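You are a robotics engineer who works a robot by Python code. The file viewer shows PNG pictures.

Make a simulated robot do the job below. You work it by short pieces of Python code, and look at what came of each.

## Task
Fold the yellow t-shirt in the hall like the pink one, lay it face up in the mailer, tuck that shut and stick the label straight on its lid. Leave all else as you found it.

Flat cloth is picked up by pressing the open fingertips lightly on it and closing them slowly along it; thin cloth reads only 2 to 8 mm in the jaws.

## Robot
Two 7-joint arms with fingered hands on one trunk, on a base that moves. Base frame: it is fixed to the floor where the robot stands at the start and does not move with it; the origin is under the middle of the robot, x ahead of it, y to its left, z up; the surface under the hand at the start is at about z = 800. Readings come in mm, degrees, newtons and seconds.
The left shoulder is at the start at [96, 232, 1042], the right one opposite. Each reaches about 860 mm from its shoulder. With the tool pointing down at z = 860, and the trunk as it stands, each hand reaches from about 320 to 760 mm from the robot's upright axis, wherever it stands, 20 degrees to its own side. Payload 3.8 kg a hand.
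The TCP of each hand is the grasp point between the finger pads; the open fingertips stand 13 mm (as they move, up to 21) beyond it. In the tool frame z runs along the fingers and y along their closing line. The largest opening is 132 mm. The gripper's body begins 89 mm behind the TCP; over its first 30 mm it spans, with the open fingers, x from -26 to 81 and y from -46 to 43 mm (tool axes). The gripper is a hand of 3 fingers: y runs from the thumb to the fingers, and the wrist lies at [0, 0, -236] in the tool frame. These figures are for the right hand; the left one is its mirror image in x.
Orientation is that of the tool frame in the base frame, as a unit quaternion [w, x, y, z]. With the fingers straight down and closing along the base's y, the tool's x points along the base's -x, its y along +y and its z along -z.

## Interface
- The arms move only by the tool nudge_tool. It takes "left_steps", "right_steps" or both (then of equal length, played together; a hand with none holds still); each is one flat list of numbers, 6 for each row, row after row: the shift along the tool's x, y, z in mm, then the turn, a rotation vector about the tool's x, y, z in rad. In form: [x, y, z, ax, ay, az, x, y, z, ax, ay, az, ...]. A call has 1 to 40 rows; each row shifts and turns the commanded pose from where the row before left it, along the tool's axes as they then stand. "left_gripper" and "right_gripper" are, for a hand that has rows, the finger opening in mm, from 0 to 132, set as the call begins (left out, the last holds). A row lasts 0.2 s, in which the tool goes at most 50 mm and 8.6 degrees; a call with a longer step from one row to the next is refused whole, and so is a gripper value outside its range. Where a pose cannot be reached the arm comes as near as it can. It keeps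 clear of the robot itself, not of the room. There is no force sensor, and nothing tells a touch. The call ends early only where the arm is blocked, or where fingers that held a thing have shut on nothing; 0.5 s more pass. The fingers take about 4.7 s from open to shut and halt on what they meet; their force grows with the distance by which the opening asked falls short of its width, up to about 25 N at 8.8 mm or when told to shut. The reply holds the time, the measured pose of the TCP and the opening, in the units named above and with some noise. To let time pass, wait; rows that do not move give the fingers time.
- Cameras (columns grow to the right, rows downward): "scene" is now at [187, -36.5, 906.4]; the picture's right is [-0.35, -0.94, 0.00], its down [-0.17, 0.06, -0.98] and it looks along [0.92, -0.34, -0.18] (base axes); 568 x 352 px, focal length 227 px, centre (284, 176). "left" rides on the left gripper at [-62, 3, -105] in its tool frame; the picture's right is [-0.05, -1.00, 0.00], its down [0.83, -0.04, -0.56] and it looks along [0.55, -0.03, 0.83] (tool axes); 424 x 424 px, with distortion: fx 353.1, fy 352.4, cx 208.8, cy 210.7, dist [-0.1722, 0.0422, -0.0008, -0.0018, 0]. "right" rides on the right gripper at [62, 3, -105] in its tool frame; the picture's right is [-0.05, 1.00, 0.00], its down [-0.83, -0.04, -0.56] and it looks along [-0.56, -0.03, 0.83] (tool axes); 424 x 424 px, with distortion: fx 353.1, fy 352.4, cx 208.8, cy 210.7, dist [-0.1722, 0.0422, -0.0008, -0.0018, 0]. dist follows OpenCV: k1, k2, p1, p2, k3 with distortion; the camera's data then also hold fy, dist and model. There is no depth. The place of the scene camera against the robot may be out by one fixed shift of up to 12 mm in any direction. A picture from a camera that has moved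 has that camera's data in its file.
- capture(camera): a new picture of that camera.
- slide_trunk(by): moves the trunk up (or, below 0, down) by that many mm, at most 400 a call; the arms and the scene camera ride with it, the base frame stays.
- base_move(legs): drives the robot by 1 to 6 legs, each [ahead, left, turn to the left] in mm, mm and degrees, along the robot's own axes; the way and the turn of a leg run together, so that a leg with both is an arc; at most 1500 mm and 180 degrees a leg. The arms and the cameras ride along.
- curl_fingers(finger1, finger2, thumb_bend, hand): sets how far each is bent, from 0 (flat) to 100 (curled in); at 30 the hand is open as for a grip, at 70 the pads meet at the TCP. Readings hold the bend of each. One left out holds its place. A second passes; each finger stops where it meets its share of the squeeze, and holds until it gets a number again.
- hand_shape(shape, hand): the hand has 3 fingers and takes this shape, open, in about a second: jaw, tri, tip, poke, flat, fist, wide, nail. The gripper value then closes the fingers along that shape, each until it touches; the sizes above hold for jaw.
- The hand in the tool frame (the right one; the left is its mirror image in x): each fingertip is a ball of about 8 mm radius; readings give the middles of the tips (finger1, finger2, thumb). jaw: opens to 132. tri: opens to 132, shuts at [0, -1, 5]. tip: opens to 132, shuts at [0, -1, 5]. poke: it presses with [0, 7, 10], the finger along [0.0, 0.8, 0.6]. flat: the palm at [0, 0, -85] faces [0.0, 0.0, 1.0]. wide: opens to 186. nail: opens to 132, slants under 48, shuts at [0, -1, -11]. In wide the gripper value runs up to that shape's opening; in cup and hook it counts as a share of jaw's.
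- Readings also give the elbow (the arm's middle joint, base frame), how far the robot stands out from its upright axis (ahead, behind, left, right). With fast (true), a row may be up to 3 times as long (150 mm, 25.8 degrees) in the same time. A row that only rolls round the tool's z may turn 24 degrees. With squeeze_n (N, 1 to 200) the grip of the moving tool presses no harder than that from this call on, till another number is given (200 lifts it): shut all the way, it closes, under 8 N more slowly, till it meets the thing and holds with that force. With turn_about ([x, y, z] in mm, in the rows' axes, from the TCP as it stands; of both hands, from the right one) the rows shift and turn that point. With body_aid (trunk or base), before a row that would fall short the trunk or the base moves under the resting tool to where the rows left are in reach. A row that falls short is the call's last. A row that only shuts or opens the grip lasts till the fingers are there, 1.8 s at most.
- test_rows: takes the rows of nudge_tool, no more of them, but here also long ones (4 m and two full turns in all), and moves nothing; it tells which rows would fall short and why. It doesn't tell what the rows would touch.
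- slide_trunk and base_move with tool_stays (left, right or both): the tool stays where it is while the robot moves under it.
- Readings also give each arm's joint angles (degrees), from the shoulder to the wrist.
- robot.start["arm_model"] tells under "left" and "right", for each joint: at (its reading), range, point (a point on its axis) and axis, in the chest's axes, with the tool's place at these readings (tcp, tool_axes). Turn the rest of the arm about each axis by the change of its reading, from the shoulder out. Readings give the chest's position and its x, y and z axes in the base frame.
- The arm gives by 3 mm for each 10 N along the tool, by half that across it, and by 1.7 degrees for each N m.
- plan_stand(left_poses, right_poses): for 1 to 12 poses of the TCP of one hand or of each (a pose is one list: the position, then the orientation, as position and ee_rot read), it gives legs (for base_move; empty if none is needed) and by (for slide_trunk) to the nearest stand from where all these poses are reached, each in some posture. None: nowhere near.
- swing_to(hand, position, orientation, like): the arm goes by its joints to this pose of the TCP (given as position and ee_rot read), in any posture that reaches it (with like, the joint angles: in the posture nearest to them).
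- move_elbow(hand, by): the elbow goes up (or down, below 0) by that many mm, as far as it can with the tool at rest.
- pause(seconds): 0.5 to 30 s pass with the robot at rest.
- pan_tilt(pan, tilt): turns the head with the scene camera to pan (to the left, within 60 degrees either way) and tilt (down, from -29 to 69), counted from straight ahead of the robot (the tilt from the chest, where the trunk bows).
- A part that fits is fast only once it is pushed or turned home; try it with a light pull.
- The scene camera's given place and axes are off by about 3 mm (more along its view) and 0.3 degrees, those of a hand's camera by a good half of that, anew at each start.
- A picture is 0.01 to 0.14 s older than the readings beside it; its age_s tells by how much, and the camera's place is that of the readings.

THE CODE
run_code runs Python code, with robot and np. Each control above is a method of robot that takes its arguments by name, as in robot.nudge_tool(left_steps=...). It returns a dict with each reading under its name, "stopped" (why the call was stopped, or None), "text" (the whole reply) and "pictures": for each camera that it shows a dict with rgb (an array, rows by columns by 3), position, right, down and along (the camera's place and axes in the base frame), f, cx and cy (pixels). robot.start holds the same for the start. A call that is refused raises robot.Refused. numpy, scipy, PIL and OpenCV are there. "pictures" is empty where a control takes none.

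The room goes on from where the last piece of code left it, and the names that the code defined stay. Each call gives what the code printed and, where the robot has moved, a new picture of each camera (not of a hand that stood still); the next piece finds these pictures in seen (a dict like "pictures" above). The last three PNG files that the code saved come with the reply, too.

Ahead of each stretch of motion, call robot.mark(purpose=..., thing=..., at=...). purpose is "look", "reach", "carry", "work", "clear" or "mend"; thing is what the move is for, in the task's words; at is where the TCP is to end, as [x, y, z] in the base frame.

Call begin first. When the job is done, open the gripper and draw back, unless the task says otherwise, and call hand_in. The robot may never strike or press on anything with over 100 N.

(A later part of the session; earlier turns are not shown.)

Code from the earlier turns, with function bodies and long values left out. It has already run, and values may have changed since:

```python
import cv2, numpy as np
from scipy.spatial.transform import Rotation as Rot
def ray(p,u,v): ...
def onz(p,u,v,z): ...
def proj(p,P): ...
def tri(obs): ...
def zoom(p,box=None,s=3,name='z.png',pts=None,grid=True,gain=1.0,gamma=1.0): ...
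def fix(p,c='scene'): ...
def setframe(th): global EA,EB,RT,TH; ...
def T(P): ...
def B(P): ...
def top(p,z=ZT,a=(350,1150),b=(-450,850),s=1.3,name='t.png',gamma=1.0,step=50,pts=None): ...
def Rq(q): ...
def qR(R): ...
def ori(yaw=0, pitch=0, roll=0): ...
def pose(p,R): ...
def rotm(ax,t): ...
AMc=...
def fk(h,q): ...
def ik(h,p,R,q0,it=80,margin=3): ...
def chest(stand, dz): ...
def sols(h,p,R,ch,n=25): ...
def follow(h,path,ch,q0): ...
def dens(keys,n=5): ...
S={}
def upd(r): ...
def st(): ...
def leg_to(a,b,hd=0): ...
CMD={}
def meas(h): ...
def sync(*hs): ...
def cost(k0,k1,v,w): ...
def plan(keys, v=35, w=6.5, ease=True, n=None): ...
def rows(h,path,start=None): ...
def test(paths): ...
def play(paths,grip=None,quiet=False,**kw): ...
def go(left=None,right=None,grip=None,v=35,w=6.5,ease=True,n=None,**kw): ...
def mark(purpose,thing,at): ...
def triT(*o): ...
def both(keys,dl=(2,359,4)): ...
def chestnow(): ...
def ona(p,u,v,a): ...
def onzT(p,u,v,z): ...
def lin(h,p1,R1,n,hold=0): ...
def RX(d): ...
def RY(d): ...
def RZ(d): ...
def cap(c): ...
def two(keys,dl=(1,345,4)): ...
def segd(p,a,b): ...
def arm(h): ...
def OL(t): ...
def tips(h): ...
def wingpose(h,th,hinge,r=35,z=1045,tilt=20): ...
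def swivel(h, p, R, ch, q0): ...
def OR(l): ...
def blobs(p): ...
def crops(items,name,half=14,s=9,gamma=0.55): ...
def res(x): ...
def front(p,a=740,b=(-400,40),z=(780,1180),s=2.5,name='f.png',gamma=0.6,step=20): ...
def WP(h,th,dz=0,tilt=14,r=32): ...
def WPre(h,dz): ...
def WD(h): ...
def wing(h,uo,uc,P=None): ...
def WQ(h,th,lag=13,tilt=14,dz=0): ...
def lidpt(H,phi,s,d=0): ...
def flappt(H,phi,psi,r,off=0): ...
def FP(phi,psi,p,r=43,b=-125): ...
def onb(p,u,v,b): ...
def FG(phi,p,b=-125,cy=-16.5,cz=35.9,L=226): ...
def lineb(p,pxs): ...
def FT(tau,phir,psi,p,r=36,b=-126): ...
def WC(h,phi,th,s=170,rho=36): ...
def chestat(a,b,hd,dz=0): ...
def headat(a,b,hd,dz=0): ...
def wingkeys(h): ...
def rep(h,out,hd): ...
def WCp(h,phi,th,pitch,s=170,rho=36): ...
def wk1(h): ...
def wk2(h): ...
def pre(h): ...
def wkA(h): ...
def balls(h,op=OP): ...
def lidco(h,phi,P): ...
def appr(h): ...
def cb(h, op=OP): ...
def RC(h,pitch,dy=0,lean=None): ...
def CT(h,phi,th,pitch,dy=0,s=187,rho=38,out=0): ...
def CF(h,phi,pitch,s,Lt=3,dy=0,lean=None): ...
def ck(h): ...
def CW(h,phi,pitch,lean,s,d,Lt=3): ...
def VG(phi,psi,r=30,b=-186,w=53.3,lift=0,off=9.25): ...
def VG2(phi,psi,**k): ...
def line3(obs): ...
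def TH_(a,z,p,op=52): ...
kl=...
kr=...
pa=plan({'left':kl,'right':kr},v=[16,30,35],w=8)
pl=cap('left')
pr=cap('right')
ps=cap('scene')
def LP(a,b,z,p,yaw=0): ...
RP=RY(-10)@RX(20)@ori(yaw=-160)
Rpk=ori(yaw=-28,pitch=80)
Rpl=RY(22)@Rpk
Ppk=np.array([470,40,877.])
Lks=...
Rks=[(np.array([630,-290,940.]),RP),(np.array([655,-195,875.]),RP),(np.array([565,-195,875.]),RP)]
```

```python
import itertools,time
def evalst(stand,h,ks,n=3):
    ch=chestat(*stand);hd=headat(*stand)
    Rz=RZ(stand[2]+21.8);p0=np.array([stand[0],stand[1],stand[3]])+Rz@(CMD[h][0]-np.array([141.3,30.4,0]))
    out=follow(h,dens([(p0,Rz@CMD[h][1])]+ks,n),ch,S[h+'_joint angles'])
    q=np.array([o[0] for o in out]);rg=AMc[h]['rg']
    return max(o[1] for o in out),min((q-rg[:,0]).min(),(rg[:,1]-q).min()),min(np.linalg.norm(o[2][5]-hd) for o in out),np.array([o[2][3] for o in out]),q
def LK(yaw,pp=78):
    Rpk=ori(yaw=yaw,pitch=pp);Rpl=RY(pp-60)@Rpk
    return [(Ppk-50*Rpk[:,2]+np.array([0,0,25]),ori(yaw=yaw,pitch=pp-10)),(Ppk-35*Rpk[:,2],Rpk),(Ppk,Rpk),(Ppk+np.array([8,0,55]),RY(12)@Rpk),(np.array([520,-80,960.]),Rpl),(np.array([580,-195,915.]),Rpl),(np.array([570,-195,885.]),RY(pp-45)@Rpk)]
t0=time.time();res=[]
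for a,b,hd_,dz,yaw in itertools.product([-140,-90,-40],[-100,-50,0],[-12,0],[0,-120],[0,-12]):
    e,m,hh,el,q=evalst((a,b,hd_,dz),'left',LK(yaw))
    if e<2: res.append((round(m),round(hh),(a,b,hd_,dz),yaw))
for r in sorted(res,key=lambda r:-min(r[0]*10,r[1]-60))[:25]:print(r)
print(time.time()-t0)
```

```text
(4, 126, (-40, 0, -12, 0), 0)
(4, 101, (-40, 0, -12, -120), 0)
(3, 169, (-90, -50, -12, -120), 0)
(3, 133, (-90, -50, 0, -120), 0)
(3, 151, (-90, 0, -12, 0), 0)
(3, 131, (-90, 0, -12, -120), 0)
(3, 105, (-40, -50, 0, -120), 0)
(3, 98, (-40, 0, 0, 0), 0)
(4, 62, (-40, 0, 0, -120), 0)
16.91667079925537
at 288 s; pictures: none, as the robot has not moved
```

```python
for stand in [(-90,0,-12,0),(-90,-50,-12,-120),(-160,-20,-10,-120),(-200,-20,-10,-200),(-160,-60,-20,-150)]:
    e,m,hh,el,q=evalst(stand,'left',LK(0));print(stand,round(e),round(m),round(hh));print(q[2::3].round().astype(int).tolist())
def pose(P,R):
    q=Rot.from_matrix(RT@R).as_quat();return [float(x) for x in list(B(P))+[q[3],q[0],q[1],q[2]]]
print(robot.plan_stand(left_poses=[pose(*k) for k in LK(0)],right_poses=[pose(*k) for k in Rks[1:]])['text'])
print(robot.plan_stand(left_poses=[pose(*k) for k in LK(0)[:4]])['text'])
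```

```text
(-90, 0, -12, 0) 0 3 151
[[103, 32, -127, 122, -160, 97, -31], [102, 18, -139, 112, -160, 101, -17], [102, 19, -141, 106, -161, 95, -18], [115, 29, -137, 116, -153, 79, -25], [118, 20, -127, 93, -133, 64, -44], [103, -3, -124, 41, -121, 53, -70], [99, -4, -115, 30, -105, 52, -94]]
(-90, -50, -12, -120) 2 3 169
[[116, 52, -123, 139, -156, 94, -41], [119, 35, -140, 133, -161, 100, -20], [120, 33, -143, 126, -161, 93, -19], [135, 44, -142, 129, -151, 70, -31], [137, 31, -133, 105, -125, 56, -48], [124, 12, -129, 69, -113, 52, -64], [119, 14, -122, 61, -95, 51, -86]]
(-160, -20, -10, -120) 17 3 194
[[115, 48, -120, 122, -154, 81, -48], [119, 32, -138, 116, -160, 85, -26], [118, 32, -139, 109, -161, 79, -27], [130, 39, -138, 110, -147, 60, -40], [130, 24, -131, 83, -118, 48, -63], [105, -7, -122, 11, -97, 47, -107], [104, -1, -101, 18, -101, 53, -117]]
(-200, -20, -10, -200) 48 5 237
[[122, 54, -115, 116, -145, 72, -61], [123, 44, -130, 114, -158, 76, -42], [121, 43, -130, 106, -159, 71, -43], [131, 48, -129, 102, -137, 54, -60], [129, 28, -123, 70, -108, 49, -85], [108, 8, -91, 30, -127, 52, -107], [108, 9, -90, 30, -111, 55, -117]]
(-160, -60, -20, -150) 15 3 240
[[117, 70, -124, 136, -157, 84, -51], [122, 50, -143, 130, -161, 91, -28], [121, 50, -143, 123, -161, 85, -30], [135, 62, -144, 124, -151, 65, -45], [134, 44, -135, 100, -124, 54, -60], [120, 24, -130, 64, -112, 50, -74], [115, 25, -122, 55, -93, 51, -97]]
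legs: [[0.0, -225.0, 0.0], [0.0, 0.0, 30.0]]
by: 0.0
legs: [[-150.0, 0.0, 0.0]]
by: 0.0
at 288 s; pictures: scene
```

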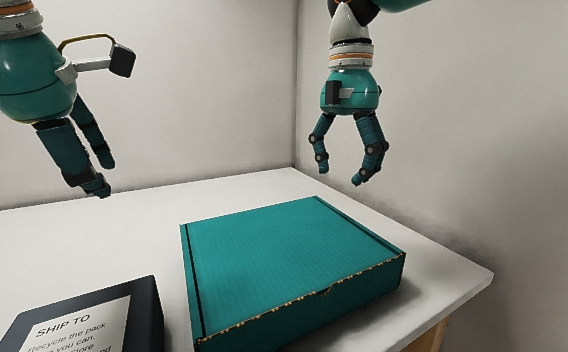

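```python
res=[]
for a,b,hd_,dz in itertools.product([-170,-130,-90],[0,50,100],[-21.8,-10],[0,-90]):
    e,m,hh,el,q=evalst((a,b,hd_,dz),'left',LK(1,72)[:4])
    res.append((round(m),round(hh),(a,b,hd_,dz),round(e),q[8].round().astype(int).tolist()))
for r in sorted(res,key=lambda r:-min(r[0]*10,r[1]-40))[:14]:print(r)
```

```text
(14, 197, (-170, 100, -21.8, -90), 0, [108, 34, -125, 100, -150, 83, -40])
(14, 185, (-170, 100, -10, -90), 0, [108, 21, -121, 88, -150, 76, -46])
(16, 157, (-130, 100, -21.8, -90), 0, [110, 32, -125, 107, -148, 89, -36])
(11, 166, (-130, 100, -21.8, 0), 0, [99, 25, -128, 96, -153, 88, -31])
(15, 145, (-130, 100, -10, -90), 0, [111, 20, -122, 96, -149, 82, -41])
(10, 170, (-130, 50, -21.8, -90), 0, [108, 40, -127, 115, -154, 91, -35])
(10, 146, (-130, 50, -10, -90), 0, [109, 28, -123, 104, -154, 83, -40])
(12, 134, (-90, 50, -21.8, -90), 0, [110, 36, -128, 121, -151, 97, -30])
(9, 155, (-130, 100, -10, 0), 0, [100, 13, -125, 85, -155, 81, -38])
(14, 129, (-90, 100, -21.8, 0), 0, [100, 22, -129, 102, -150, 94, -27])
(8, 207, (-170, 50, -21.8, -90), 0, [106, 42, -126, 108, -156, 85, -39])
(8, 185, (-170, 50, -10, -90), 0, [107, 29, -122, 96, -156, 77, -45])
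(8, 205, (-170, 100, -21.8, 0), 0, [97, 27, -127, 90, -156, 82, -36])
(8, 189, (-170, 100, -10, 0), 0, [97, 14, -124, 77, -156, 74, -42])
at 288 s; pictures: none, as the robot has not moved
```

```python
mark('reach','label',[410,80,990])
leg=leg_to(-115,90,-21.8);print(leg)
r=upd(robot.base_move(legs=[leg]));sync('left','right');st()
ps=cap('scene');pl=cap('left')
zoom(ps,(60,130,330,310),5,'a.png',gamma=0.7)
zoom(pl,None,2,'b.png',gamma=0.7)
```

```text
[-260.12778968445485, -39.81711308669846, 0.0]
left [409.2  80.6 990.4] z [0.42, -0.14, -0.9] y [0.9, 0.18, 0.39] w 29.2 elb [ 285.8  382.9 1330. ] q [115.7, 65.1, -109.3, 120.1, -105.4, 58.6, -65.9]
right [ 350.3 -239.5  960.2] z [-0.01, -0.0, -1.0] y [-0.96, -0.27, 0.01] w 52.5 elb [  75.6 -342.2 1247.1] q [100.1, 44.1, -90.4, 73.3, -76.2, 79.4, 10.7]
base [-110.4   91.7] -21.7 trunk [-480.0, 2.0] t 290.7 stopped None
at 291 s; pictures: scene, right, left, a.png, b.png
```

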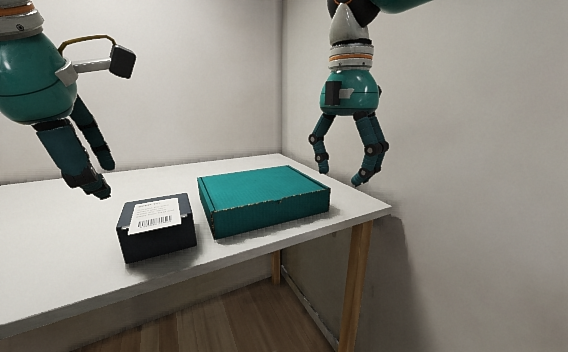

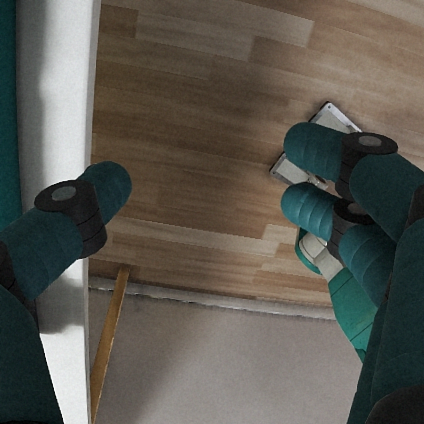

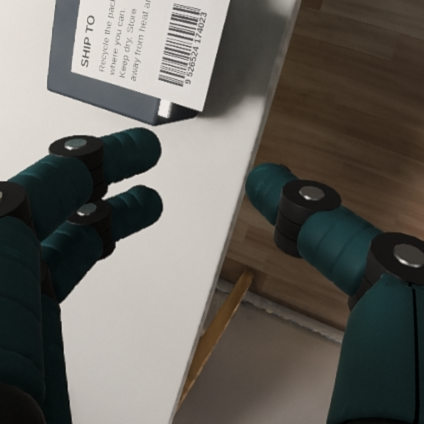

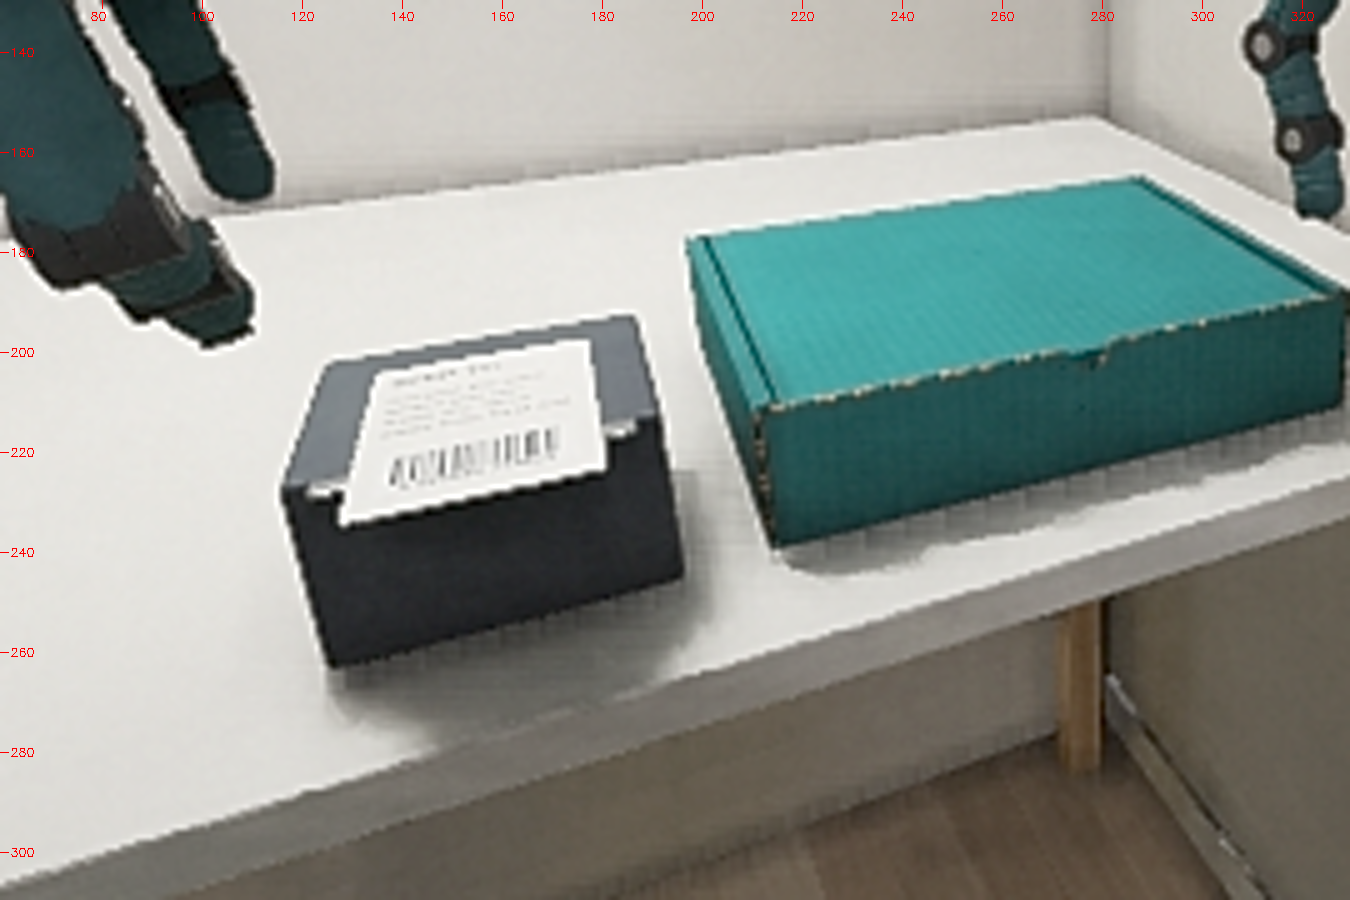

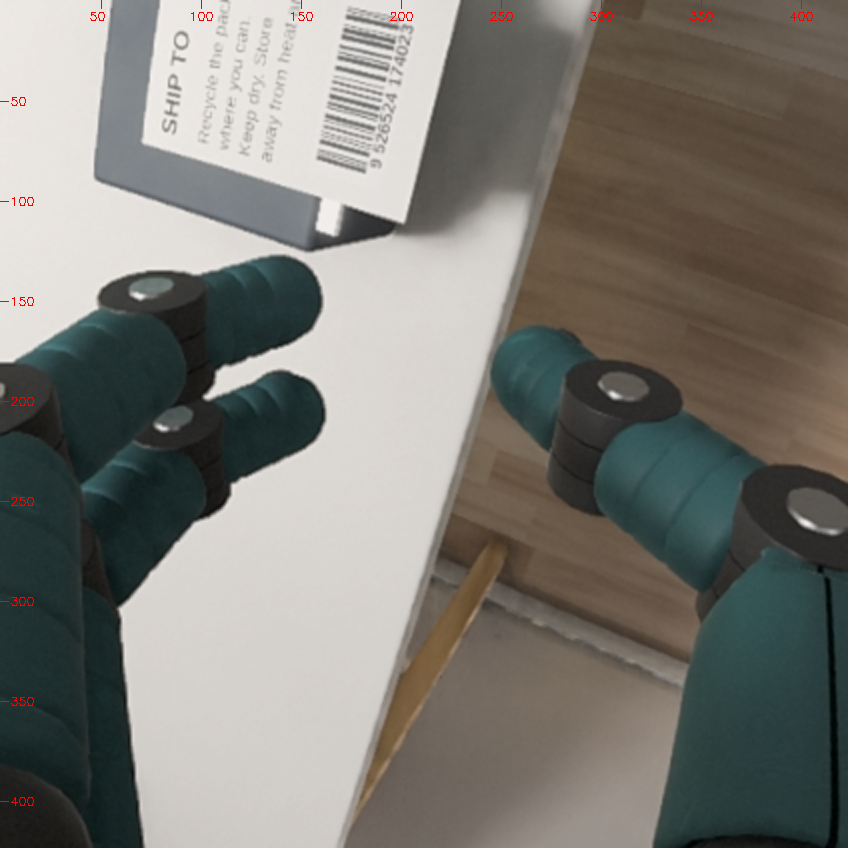

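```python
pl0=pl
print('near L',triT((ps,127.3,234.5),(pl,202,111)),'far L',triT((ps,134.5,204.5),(pl,71,71)))
print('left frame z876',onzT(pl,202,111,876),onzT(pl,71,71,876),onzT(pl,230,0,876))
Rpk=ori(yaw=1,pitch=72)
pre_=np.array([428,40,890.])
kl=[(np.array([405,58,935.]),ori(yaw=5,pitch=52)),(pre_,Rpk)]
pa=plan({'left':kl},v=22,w=6);test(pa)
```

```text
near L (array([466. ,  82.2, 867.7]), [5.1, 5.1]) far L (array([584.9,  80.7, 869. ]), [6.0, 6.0])
left frame z876 [463.1  75.6 876. ] [578.9  73.5 876. ] [461.3   4.1 876. ]
every row is in reach
left fingertips at the last pose, as now bent (base frame): [[415.0, -149.0, 911.0], [424.0, -127.0, 911.0], [405.0, -132.0, 866.0]]
at 291 s; pictures: scene
```

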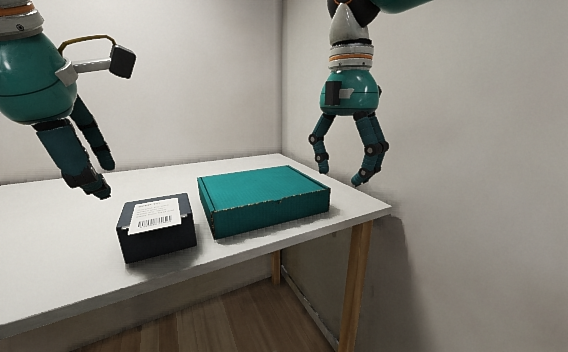

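```python
mark('reach','label',pre_)
play(pa)
pl=cap('left');ps=cap('scene')
zoom(pl,None,3,'b.png',gamma=0.7)
```

```text
left [427.4  40.3 891.1] z [0.95, 0.01, -0.3] y [0.3, 0.0, 0.95] w 29.2 elb [ 302.4  180.3 1205.9] q [101.2, 23.6, -128.2, 109.2, -150.8, 99.3, -25.9]
right [ 349.6 -239.3  960.7] z [-0.01, -0.0, -1.0] y [-0.96, -0.27, 0.01] w 52.5 elb [  75.6 -342.2 1247.1] q [100.1, 44.1, -90.4, 73.2, -76.2, 79.4, 10.6]
base [-110.6   91.7] -21.7 trunk [-480.0, 2.0] t 293.4 stopped None
left err [-0.6  0.3  1.1] 0.5 tips [[-11.9, 22.9, 4.7], [12.1, 23.1, 5.2], [0.1, -23.6, 3.8]]
at 293 s; pictures: scene, left, b.png
```

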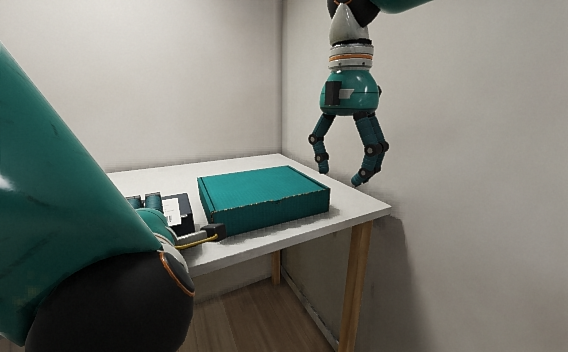

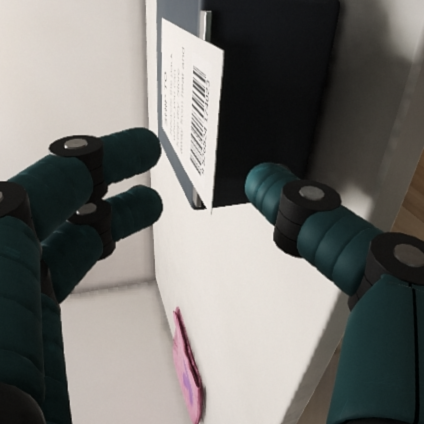

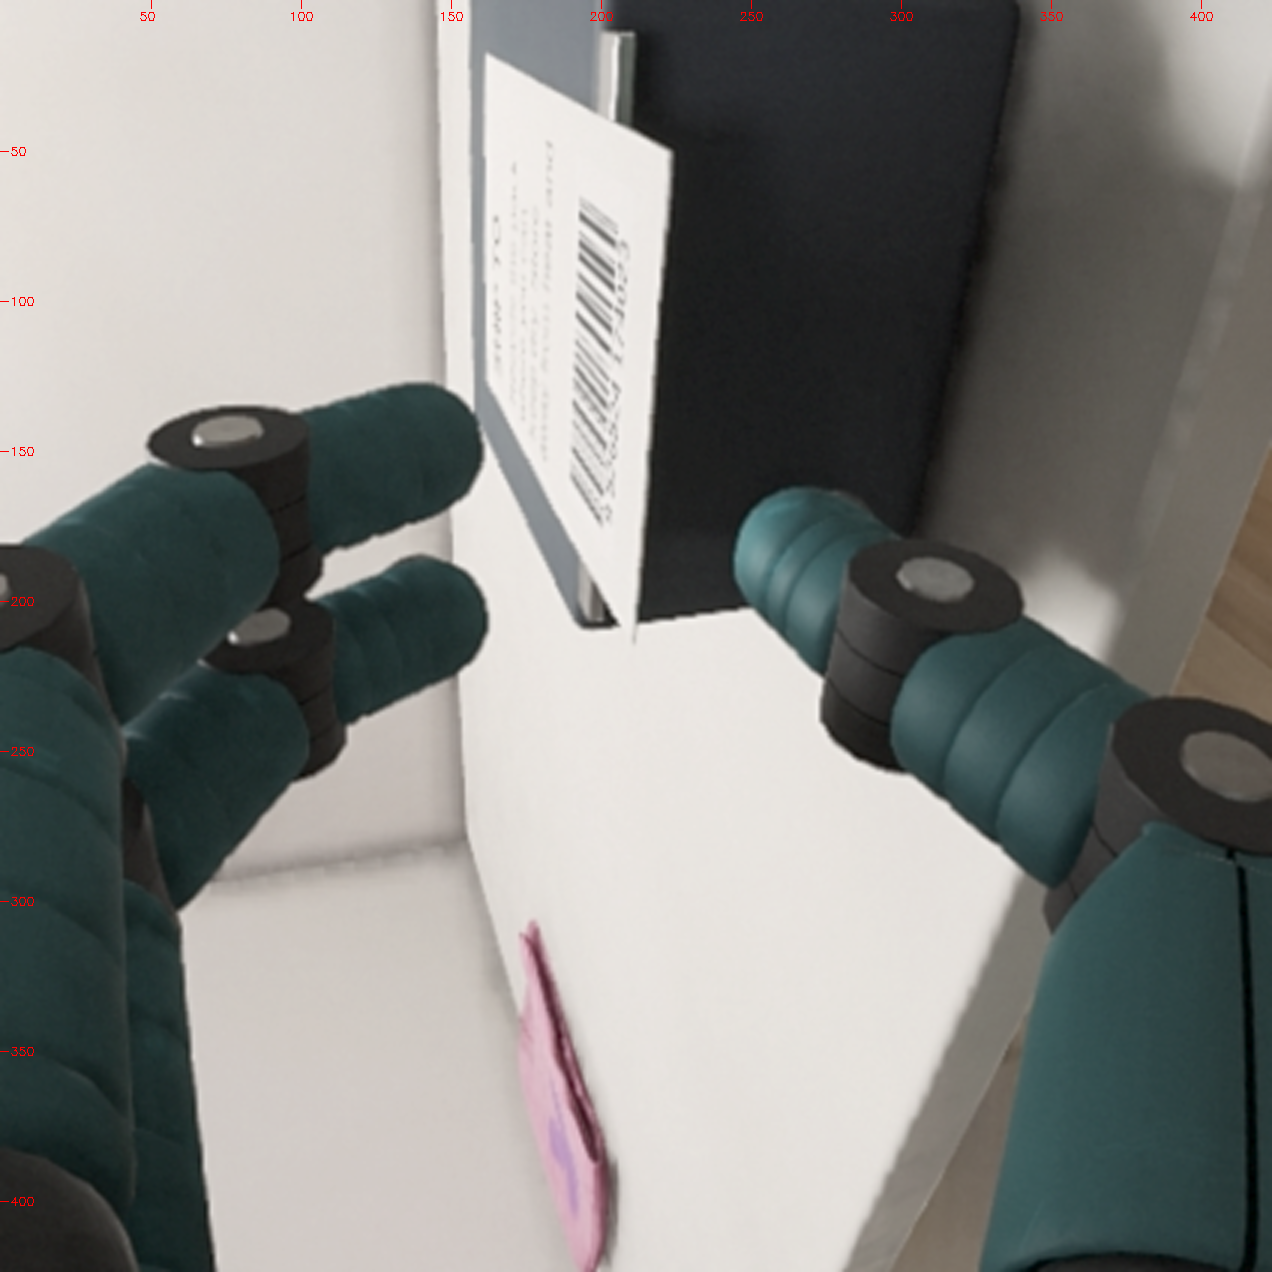

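```python
NL=triT((pl0,202,111),(pl,211,213.5));FL_=triT((pl0,71,71),(pl,162,128));print(NL,FL_)
zl=NL[0][2]
print('near R',onzT(pl,223.5,50,zl),'far R',onzT(pl,161.5,17,FL_[0][2]))
print('bar L front',triT((pl0,168,117),(pl,201,206)),'bar R front',onzT(pl,211,10.5,zl-2))
print('disp bottom L',triT((pl0,196,117),(pl,300,198)))
```

```text
(array([462.8,  76. , 875.9]), [0.5, 0.5]) (array([576.4,  74.1, 877.9]), [1.1, 1.1])
near R [460.4  -0.7 875.9] far R [572.9  -3.  877.9]
bar L front (array([487.9,  87.8, 873.2]), [0.9, 0.9]) bar R front [484.  -13.3 873.9]
disp bottom L (array([496.4,  97. , 801.6]), [1.6, 1.6])
at 293 s; pictures: none, as the robot has not moved
```

```python
sync('left')
Rpk=ori(yaw=-1.3,pitch=72);Ppk=np.array([471.5,37.5,877.7])
mark('reach','label',Ppk)
go(left=[(Ppk,Rpk)],v=12,grip={'left':20},quiet=True)
print(meas('left')[0],tips('left'))
play({'left':[CMD['left']]*5},grip={'left':0},squeeze_n=12)
pl=cap('left');zoom(pl,None,3,'b.png',gamma=0.7)
```

```text
[471.2  37.7 876.3] [[482.   25.8 891.9]
 [481.9  49.7 892.3]
 [468.6  38.1 857.4]]
left [471.8  38.  877.2] z [0.95, -0.02, -0.31] y [0.31, -0.0, 0.95] w 0.0 elb [ 305.8  191.7 1203. ] q [100.3, 25.3, -130.6, 102.2, -154.6, 90.3, -28.0]
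right [ 349.6 -239.5  960.2] z [-0.01, -0.0, -1.0] y [-0.96, -0.27, 0.01] w 52.5 elb [  75.6 -342.2 1247.1] q [100.0, 44.1, -90.4, 73.2, -76.2, 79.4, 10.6]
base [-110.6   91.6] -21.7 trunk [-480.0, 2.0] t 296.8 stopped None
left err [ 0.3  0.5 -0.5] 0.4 tips [[-12.5, 7.6, 4.9], [11.7, 7.7, 4.8], [-0.6, -6.3, 3.9]]
at 297 s; pictures: scene, left, b.png
```

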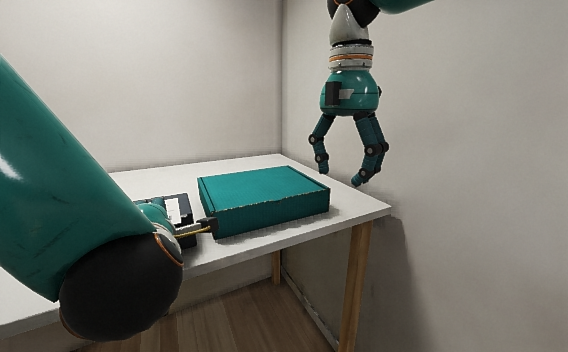

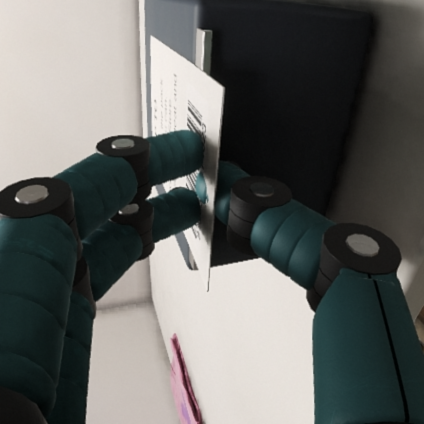

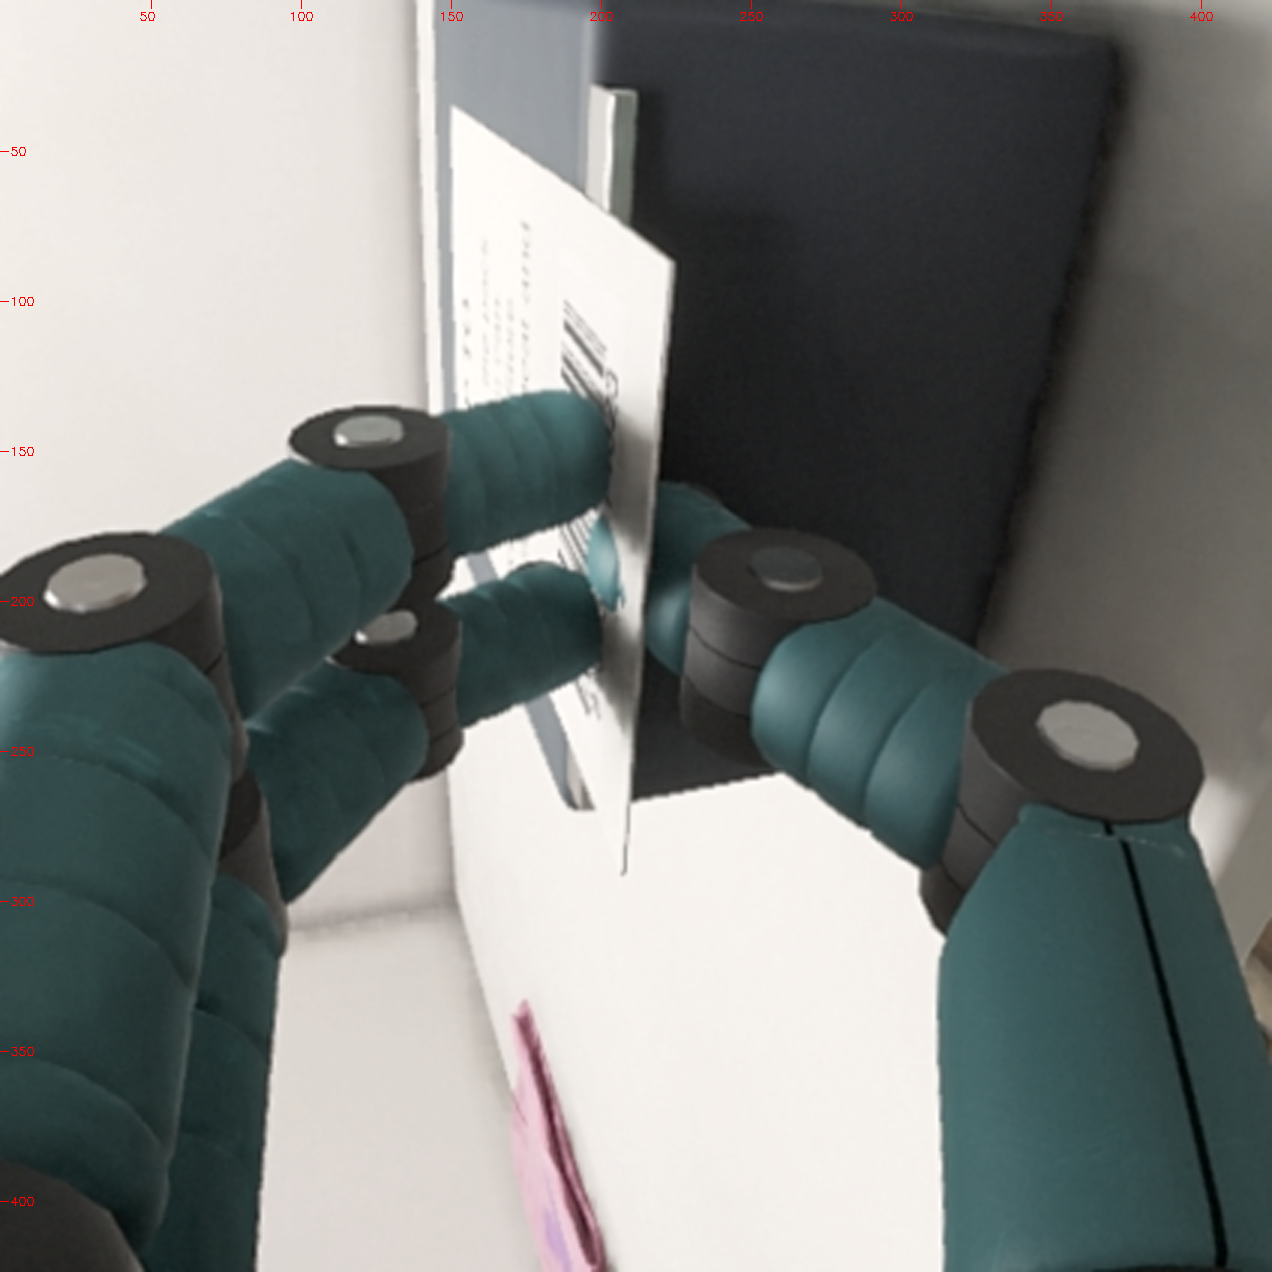

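```python
FE=np.array([575,35.5,876.5])
def arc(beta,dp):
    return FE+RY(beta)@(Ppk-FE),RY(dp)@Rpk
print(arc(14,8)[0])
mark('work','label',arc(14,8)[0])
go(left=[arc(7,4),arc(14,8)],v=4)
pl=cap('left');zoom(pl,None,3,'b.png',gamma=0.7)
```

```text
[474.9  37.5 902.7]
left [474.4  37.4 901.8] z [0.9, -0.02, -0.44] y [0.44, -0.0, 0.9] w 0.0 elb [ 310.2  214.6 1245. ] q [105.9, 31.5, -127.6, 107.0, -149.1, 82.2, -33.1]
right [ 349.6 -239.6  960.5] z [-0.01, -0.0, -1.0] y [-0.96, -0.27, 0.01] w 52.5 elb [  75.6 -342.2 1247.1] q [100.0, 44.1, -90.4, 73.2, -76.2, 79.4, 10.6]
base [-110.6   91.6] -21.7 trunk [-480.0, 2.0] t 299.0 stopped None
left err [-0.4 -0.1 -0.9] 0.4 tips [[-12.1, 7.0, 4.6], [12.1, 6.8, 4.9], [0.5, -4.6, 2.6]]
at 299 s; pictures: scene, left, b.png
```

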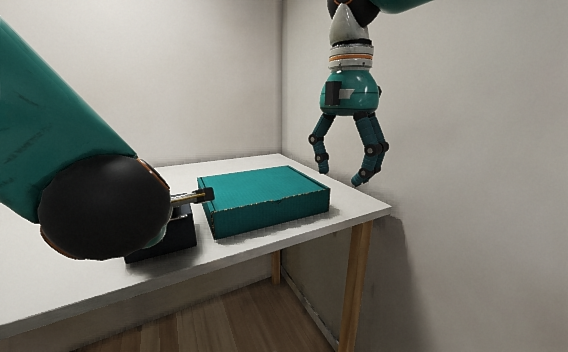

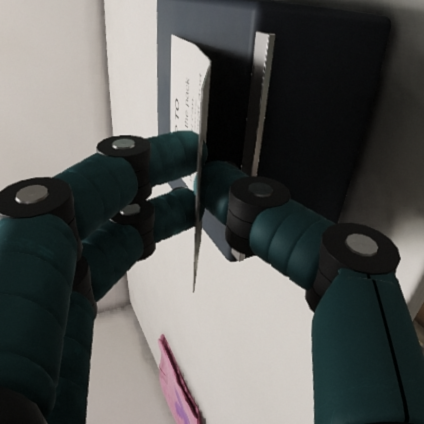

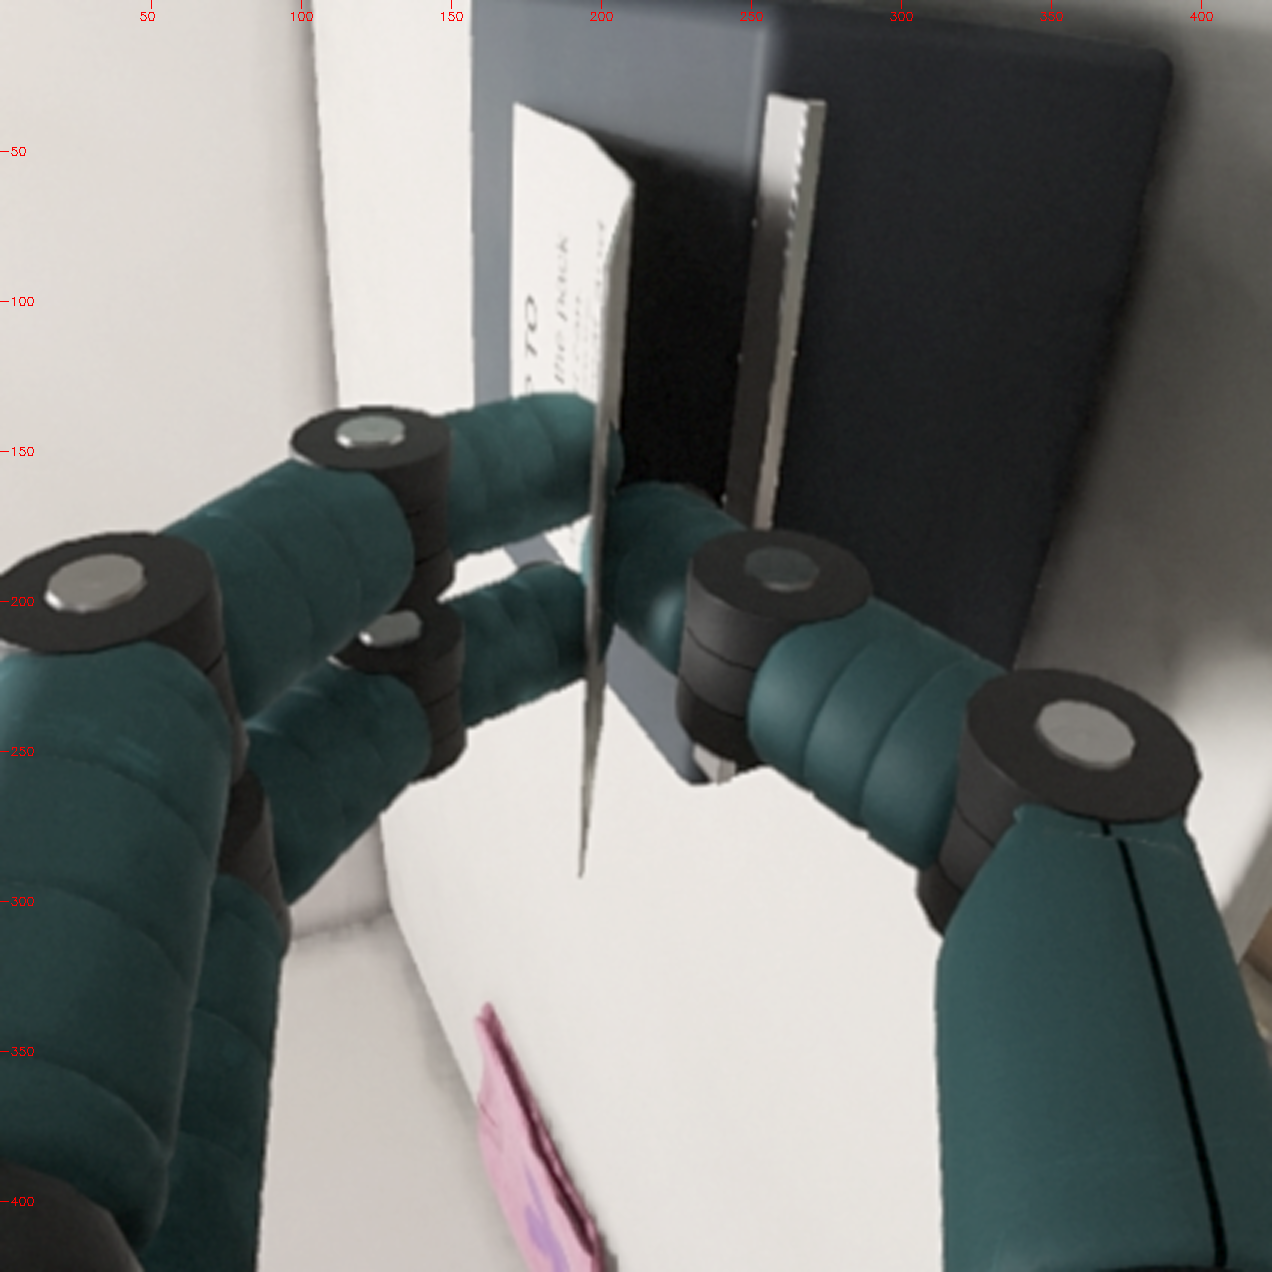

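```python
def arc(beta,dp,k=1):
    return FE+k*(RY(beta)@(Ppk-FE)),RY(dp)@Rpk
p1=arc(24,13,0.985);p2=arc(34,18,0.98);p3=(p2[0]+np.array([2,0,14]),p2[1])
print(p1[0],p2[0],p3[0])
mark('work','label',p3[0])
go(left=[p1,p2,p3],v=6,grip={'left':0},squeeze_n=7)
pl=cap('left');ps=cap('scene');zoom(pl,None,3,'b.png',gamma=0.7);zoom(ps,(60,130,260,280),5,'a.png',gamma=0.7)
```

```text
[482.3  37.5 919. ] [491.6  37.5 934.2] [493.6  37.5 948.2]
left [493.7  37.  947.2] z [0.81, -0.02, -0.59] y [0.59, -0.0, 0.81] w 0.0 elb [ 306.1  251.8 1300.1] q [113.5, 40.4, -124.0, 107.5, -137.2, 68.7, -45.9]
right [ 349.7 -239.4  960.5] z [-0.01, -0.0, -1.0] y [-0.96, -0.27, 0.01] w 52.5 elb [  75.6 -342.2 1247.1] q [100.0, 44.1, -90.4, 73.2, -76.2, 79.4, 10.6]
base [-110.6   91.6] -21.7 trunk [-480.0, 2.0] t 301.5 stopped None
left err [ 0.1 -0.4 -1. ] 0.5 tips [[-12.1, 7.0, 4.6], [12.1, 6.8, 4.9], [-0.1, -5.7, 3.8]]
at 302 s; pictures: scene, left, b.png, a.png
```

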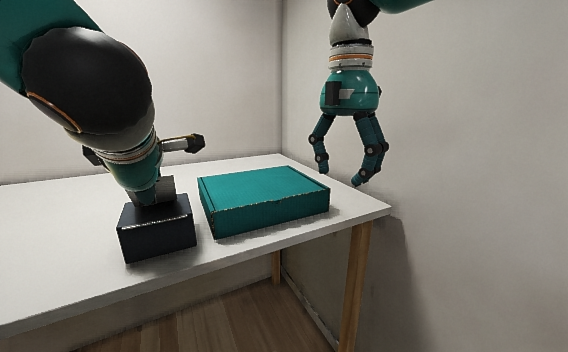

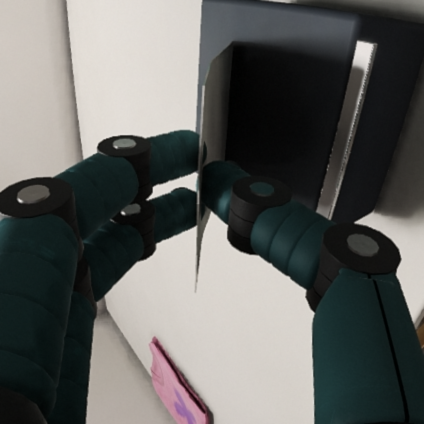

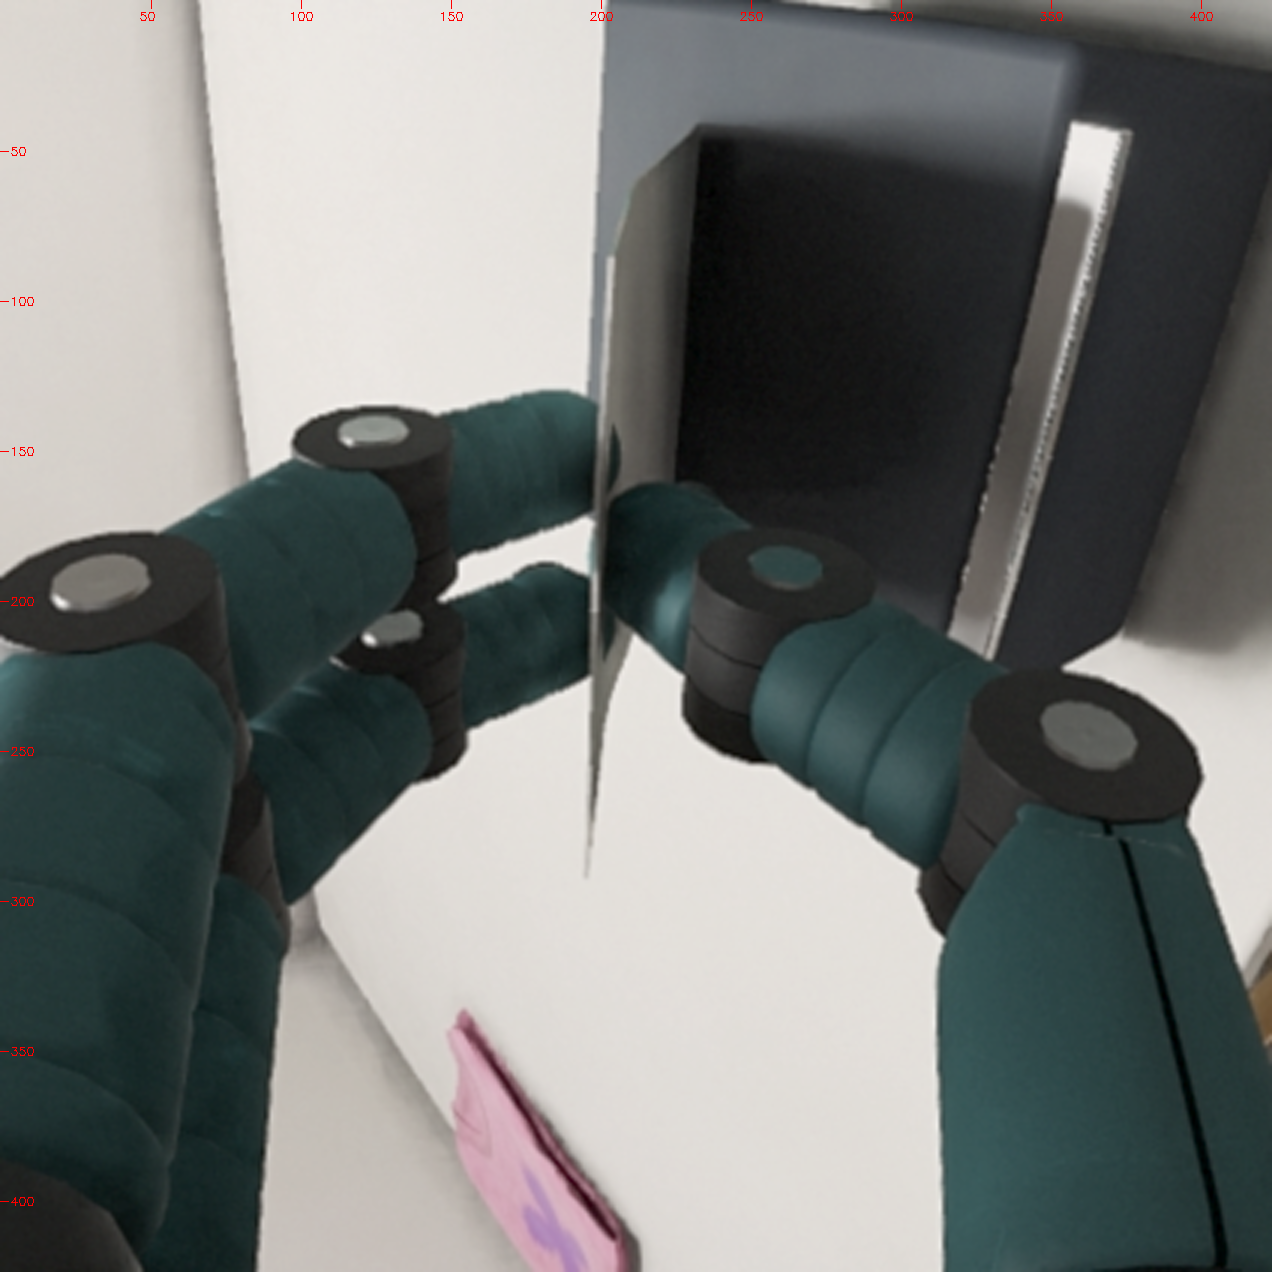

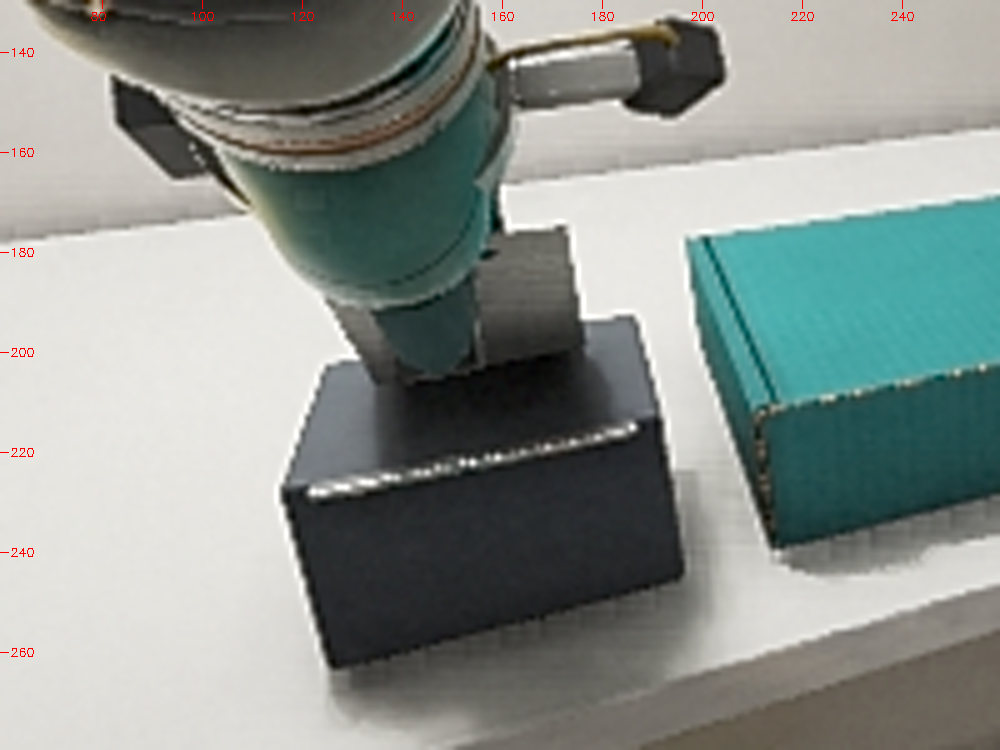

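```python
print('far R',onb(pl,232.5,42,-2.5),'joint',onb(pl,210.5,62,-2),'near R',onb(pl,203,86,-1))
P,R=CMD['left']
mark('carry','label',P+np.array([0,0,25]))
go(left=[(P+np.array([2,0,25]),RY(-4)@R)],v=9)
pl=cap('left');ps=cap('scene');zoom(pl,(130,0,300,310),4,'b.png',gamma=0.7);zoom(ps,(90,130,230,250),8,'a.png',gamma=0.7)
```

```text
far R [560.9  -2.5 883.5] joint [513.2  -2.  933.4] near R [486.5  -1.  955.6]
left [496.1  37.4 972.8] z [0.84, -0.02, -0.54] y [0.54, -0.0, 0.84] w 0.0 elb [ 302.   253.4 1311. ] q [115.6, 40.9, -124.2, 109.5, -138.7, 72.0, -45.0]
right [ 349.7 -239.5  960.4] z [-0.01, -0.0, -1.0] y [-0.96, -0.27, 0.01] w 52.5 elb [  75.6 -342.2 1247.1] q [100.0, 44.1, -90.4, 73.2, -76.2, 79.4, 10.6]
base [-110.6   91.6] -21.7 trunk [-480.0, 2.0] t 302.9 stopped None
left err [ 0.6 -0.  -0.4] 0.5 tips [[-12.1, 7.0, 4.6], [12.1, 6.8, 4.9], [-0.1, -5.7, 3.8]]
at 303 s; pictures: scene, left, b.png, a.png
```

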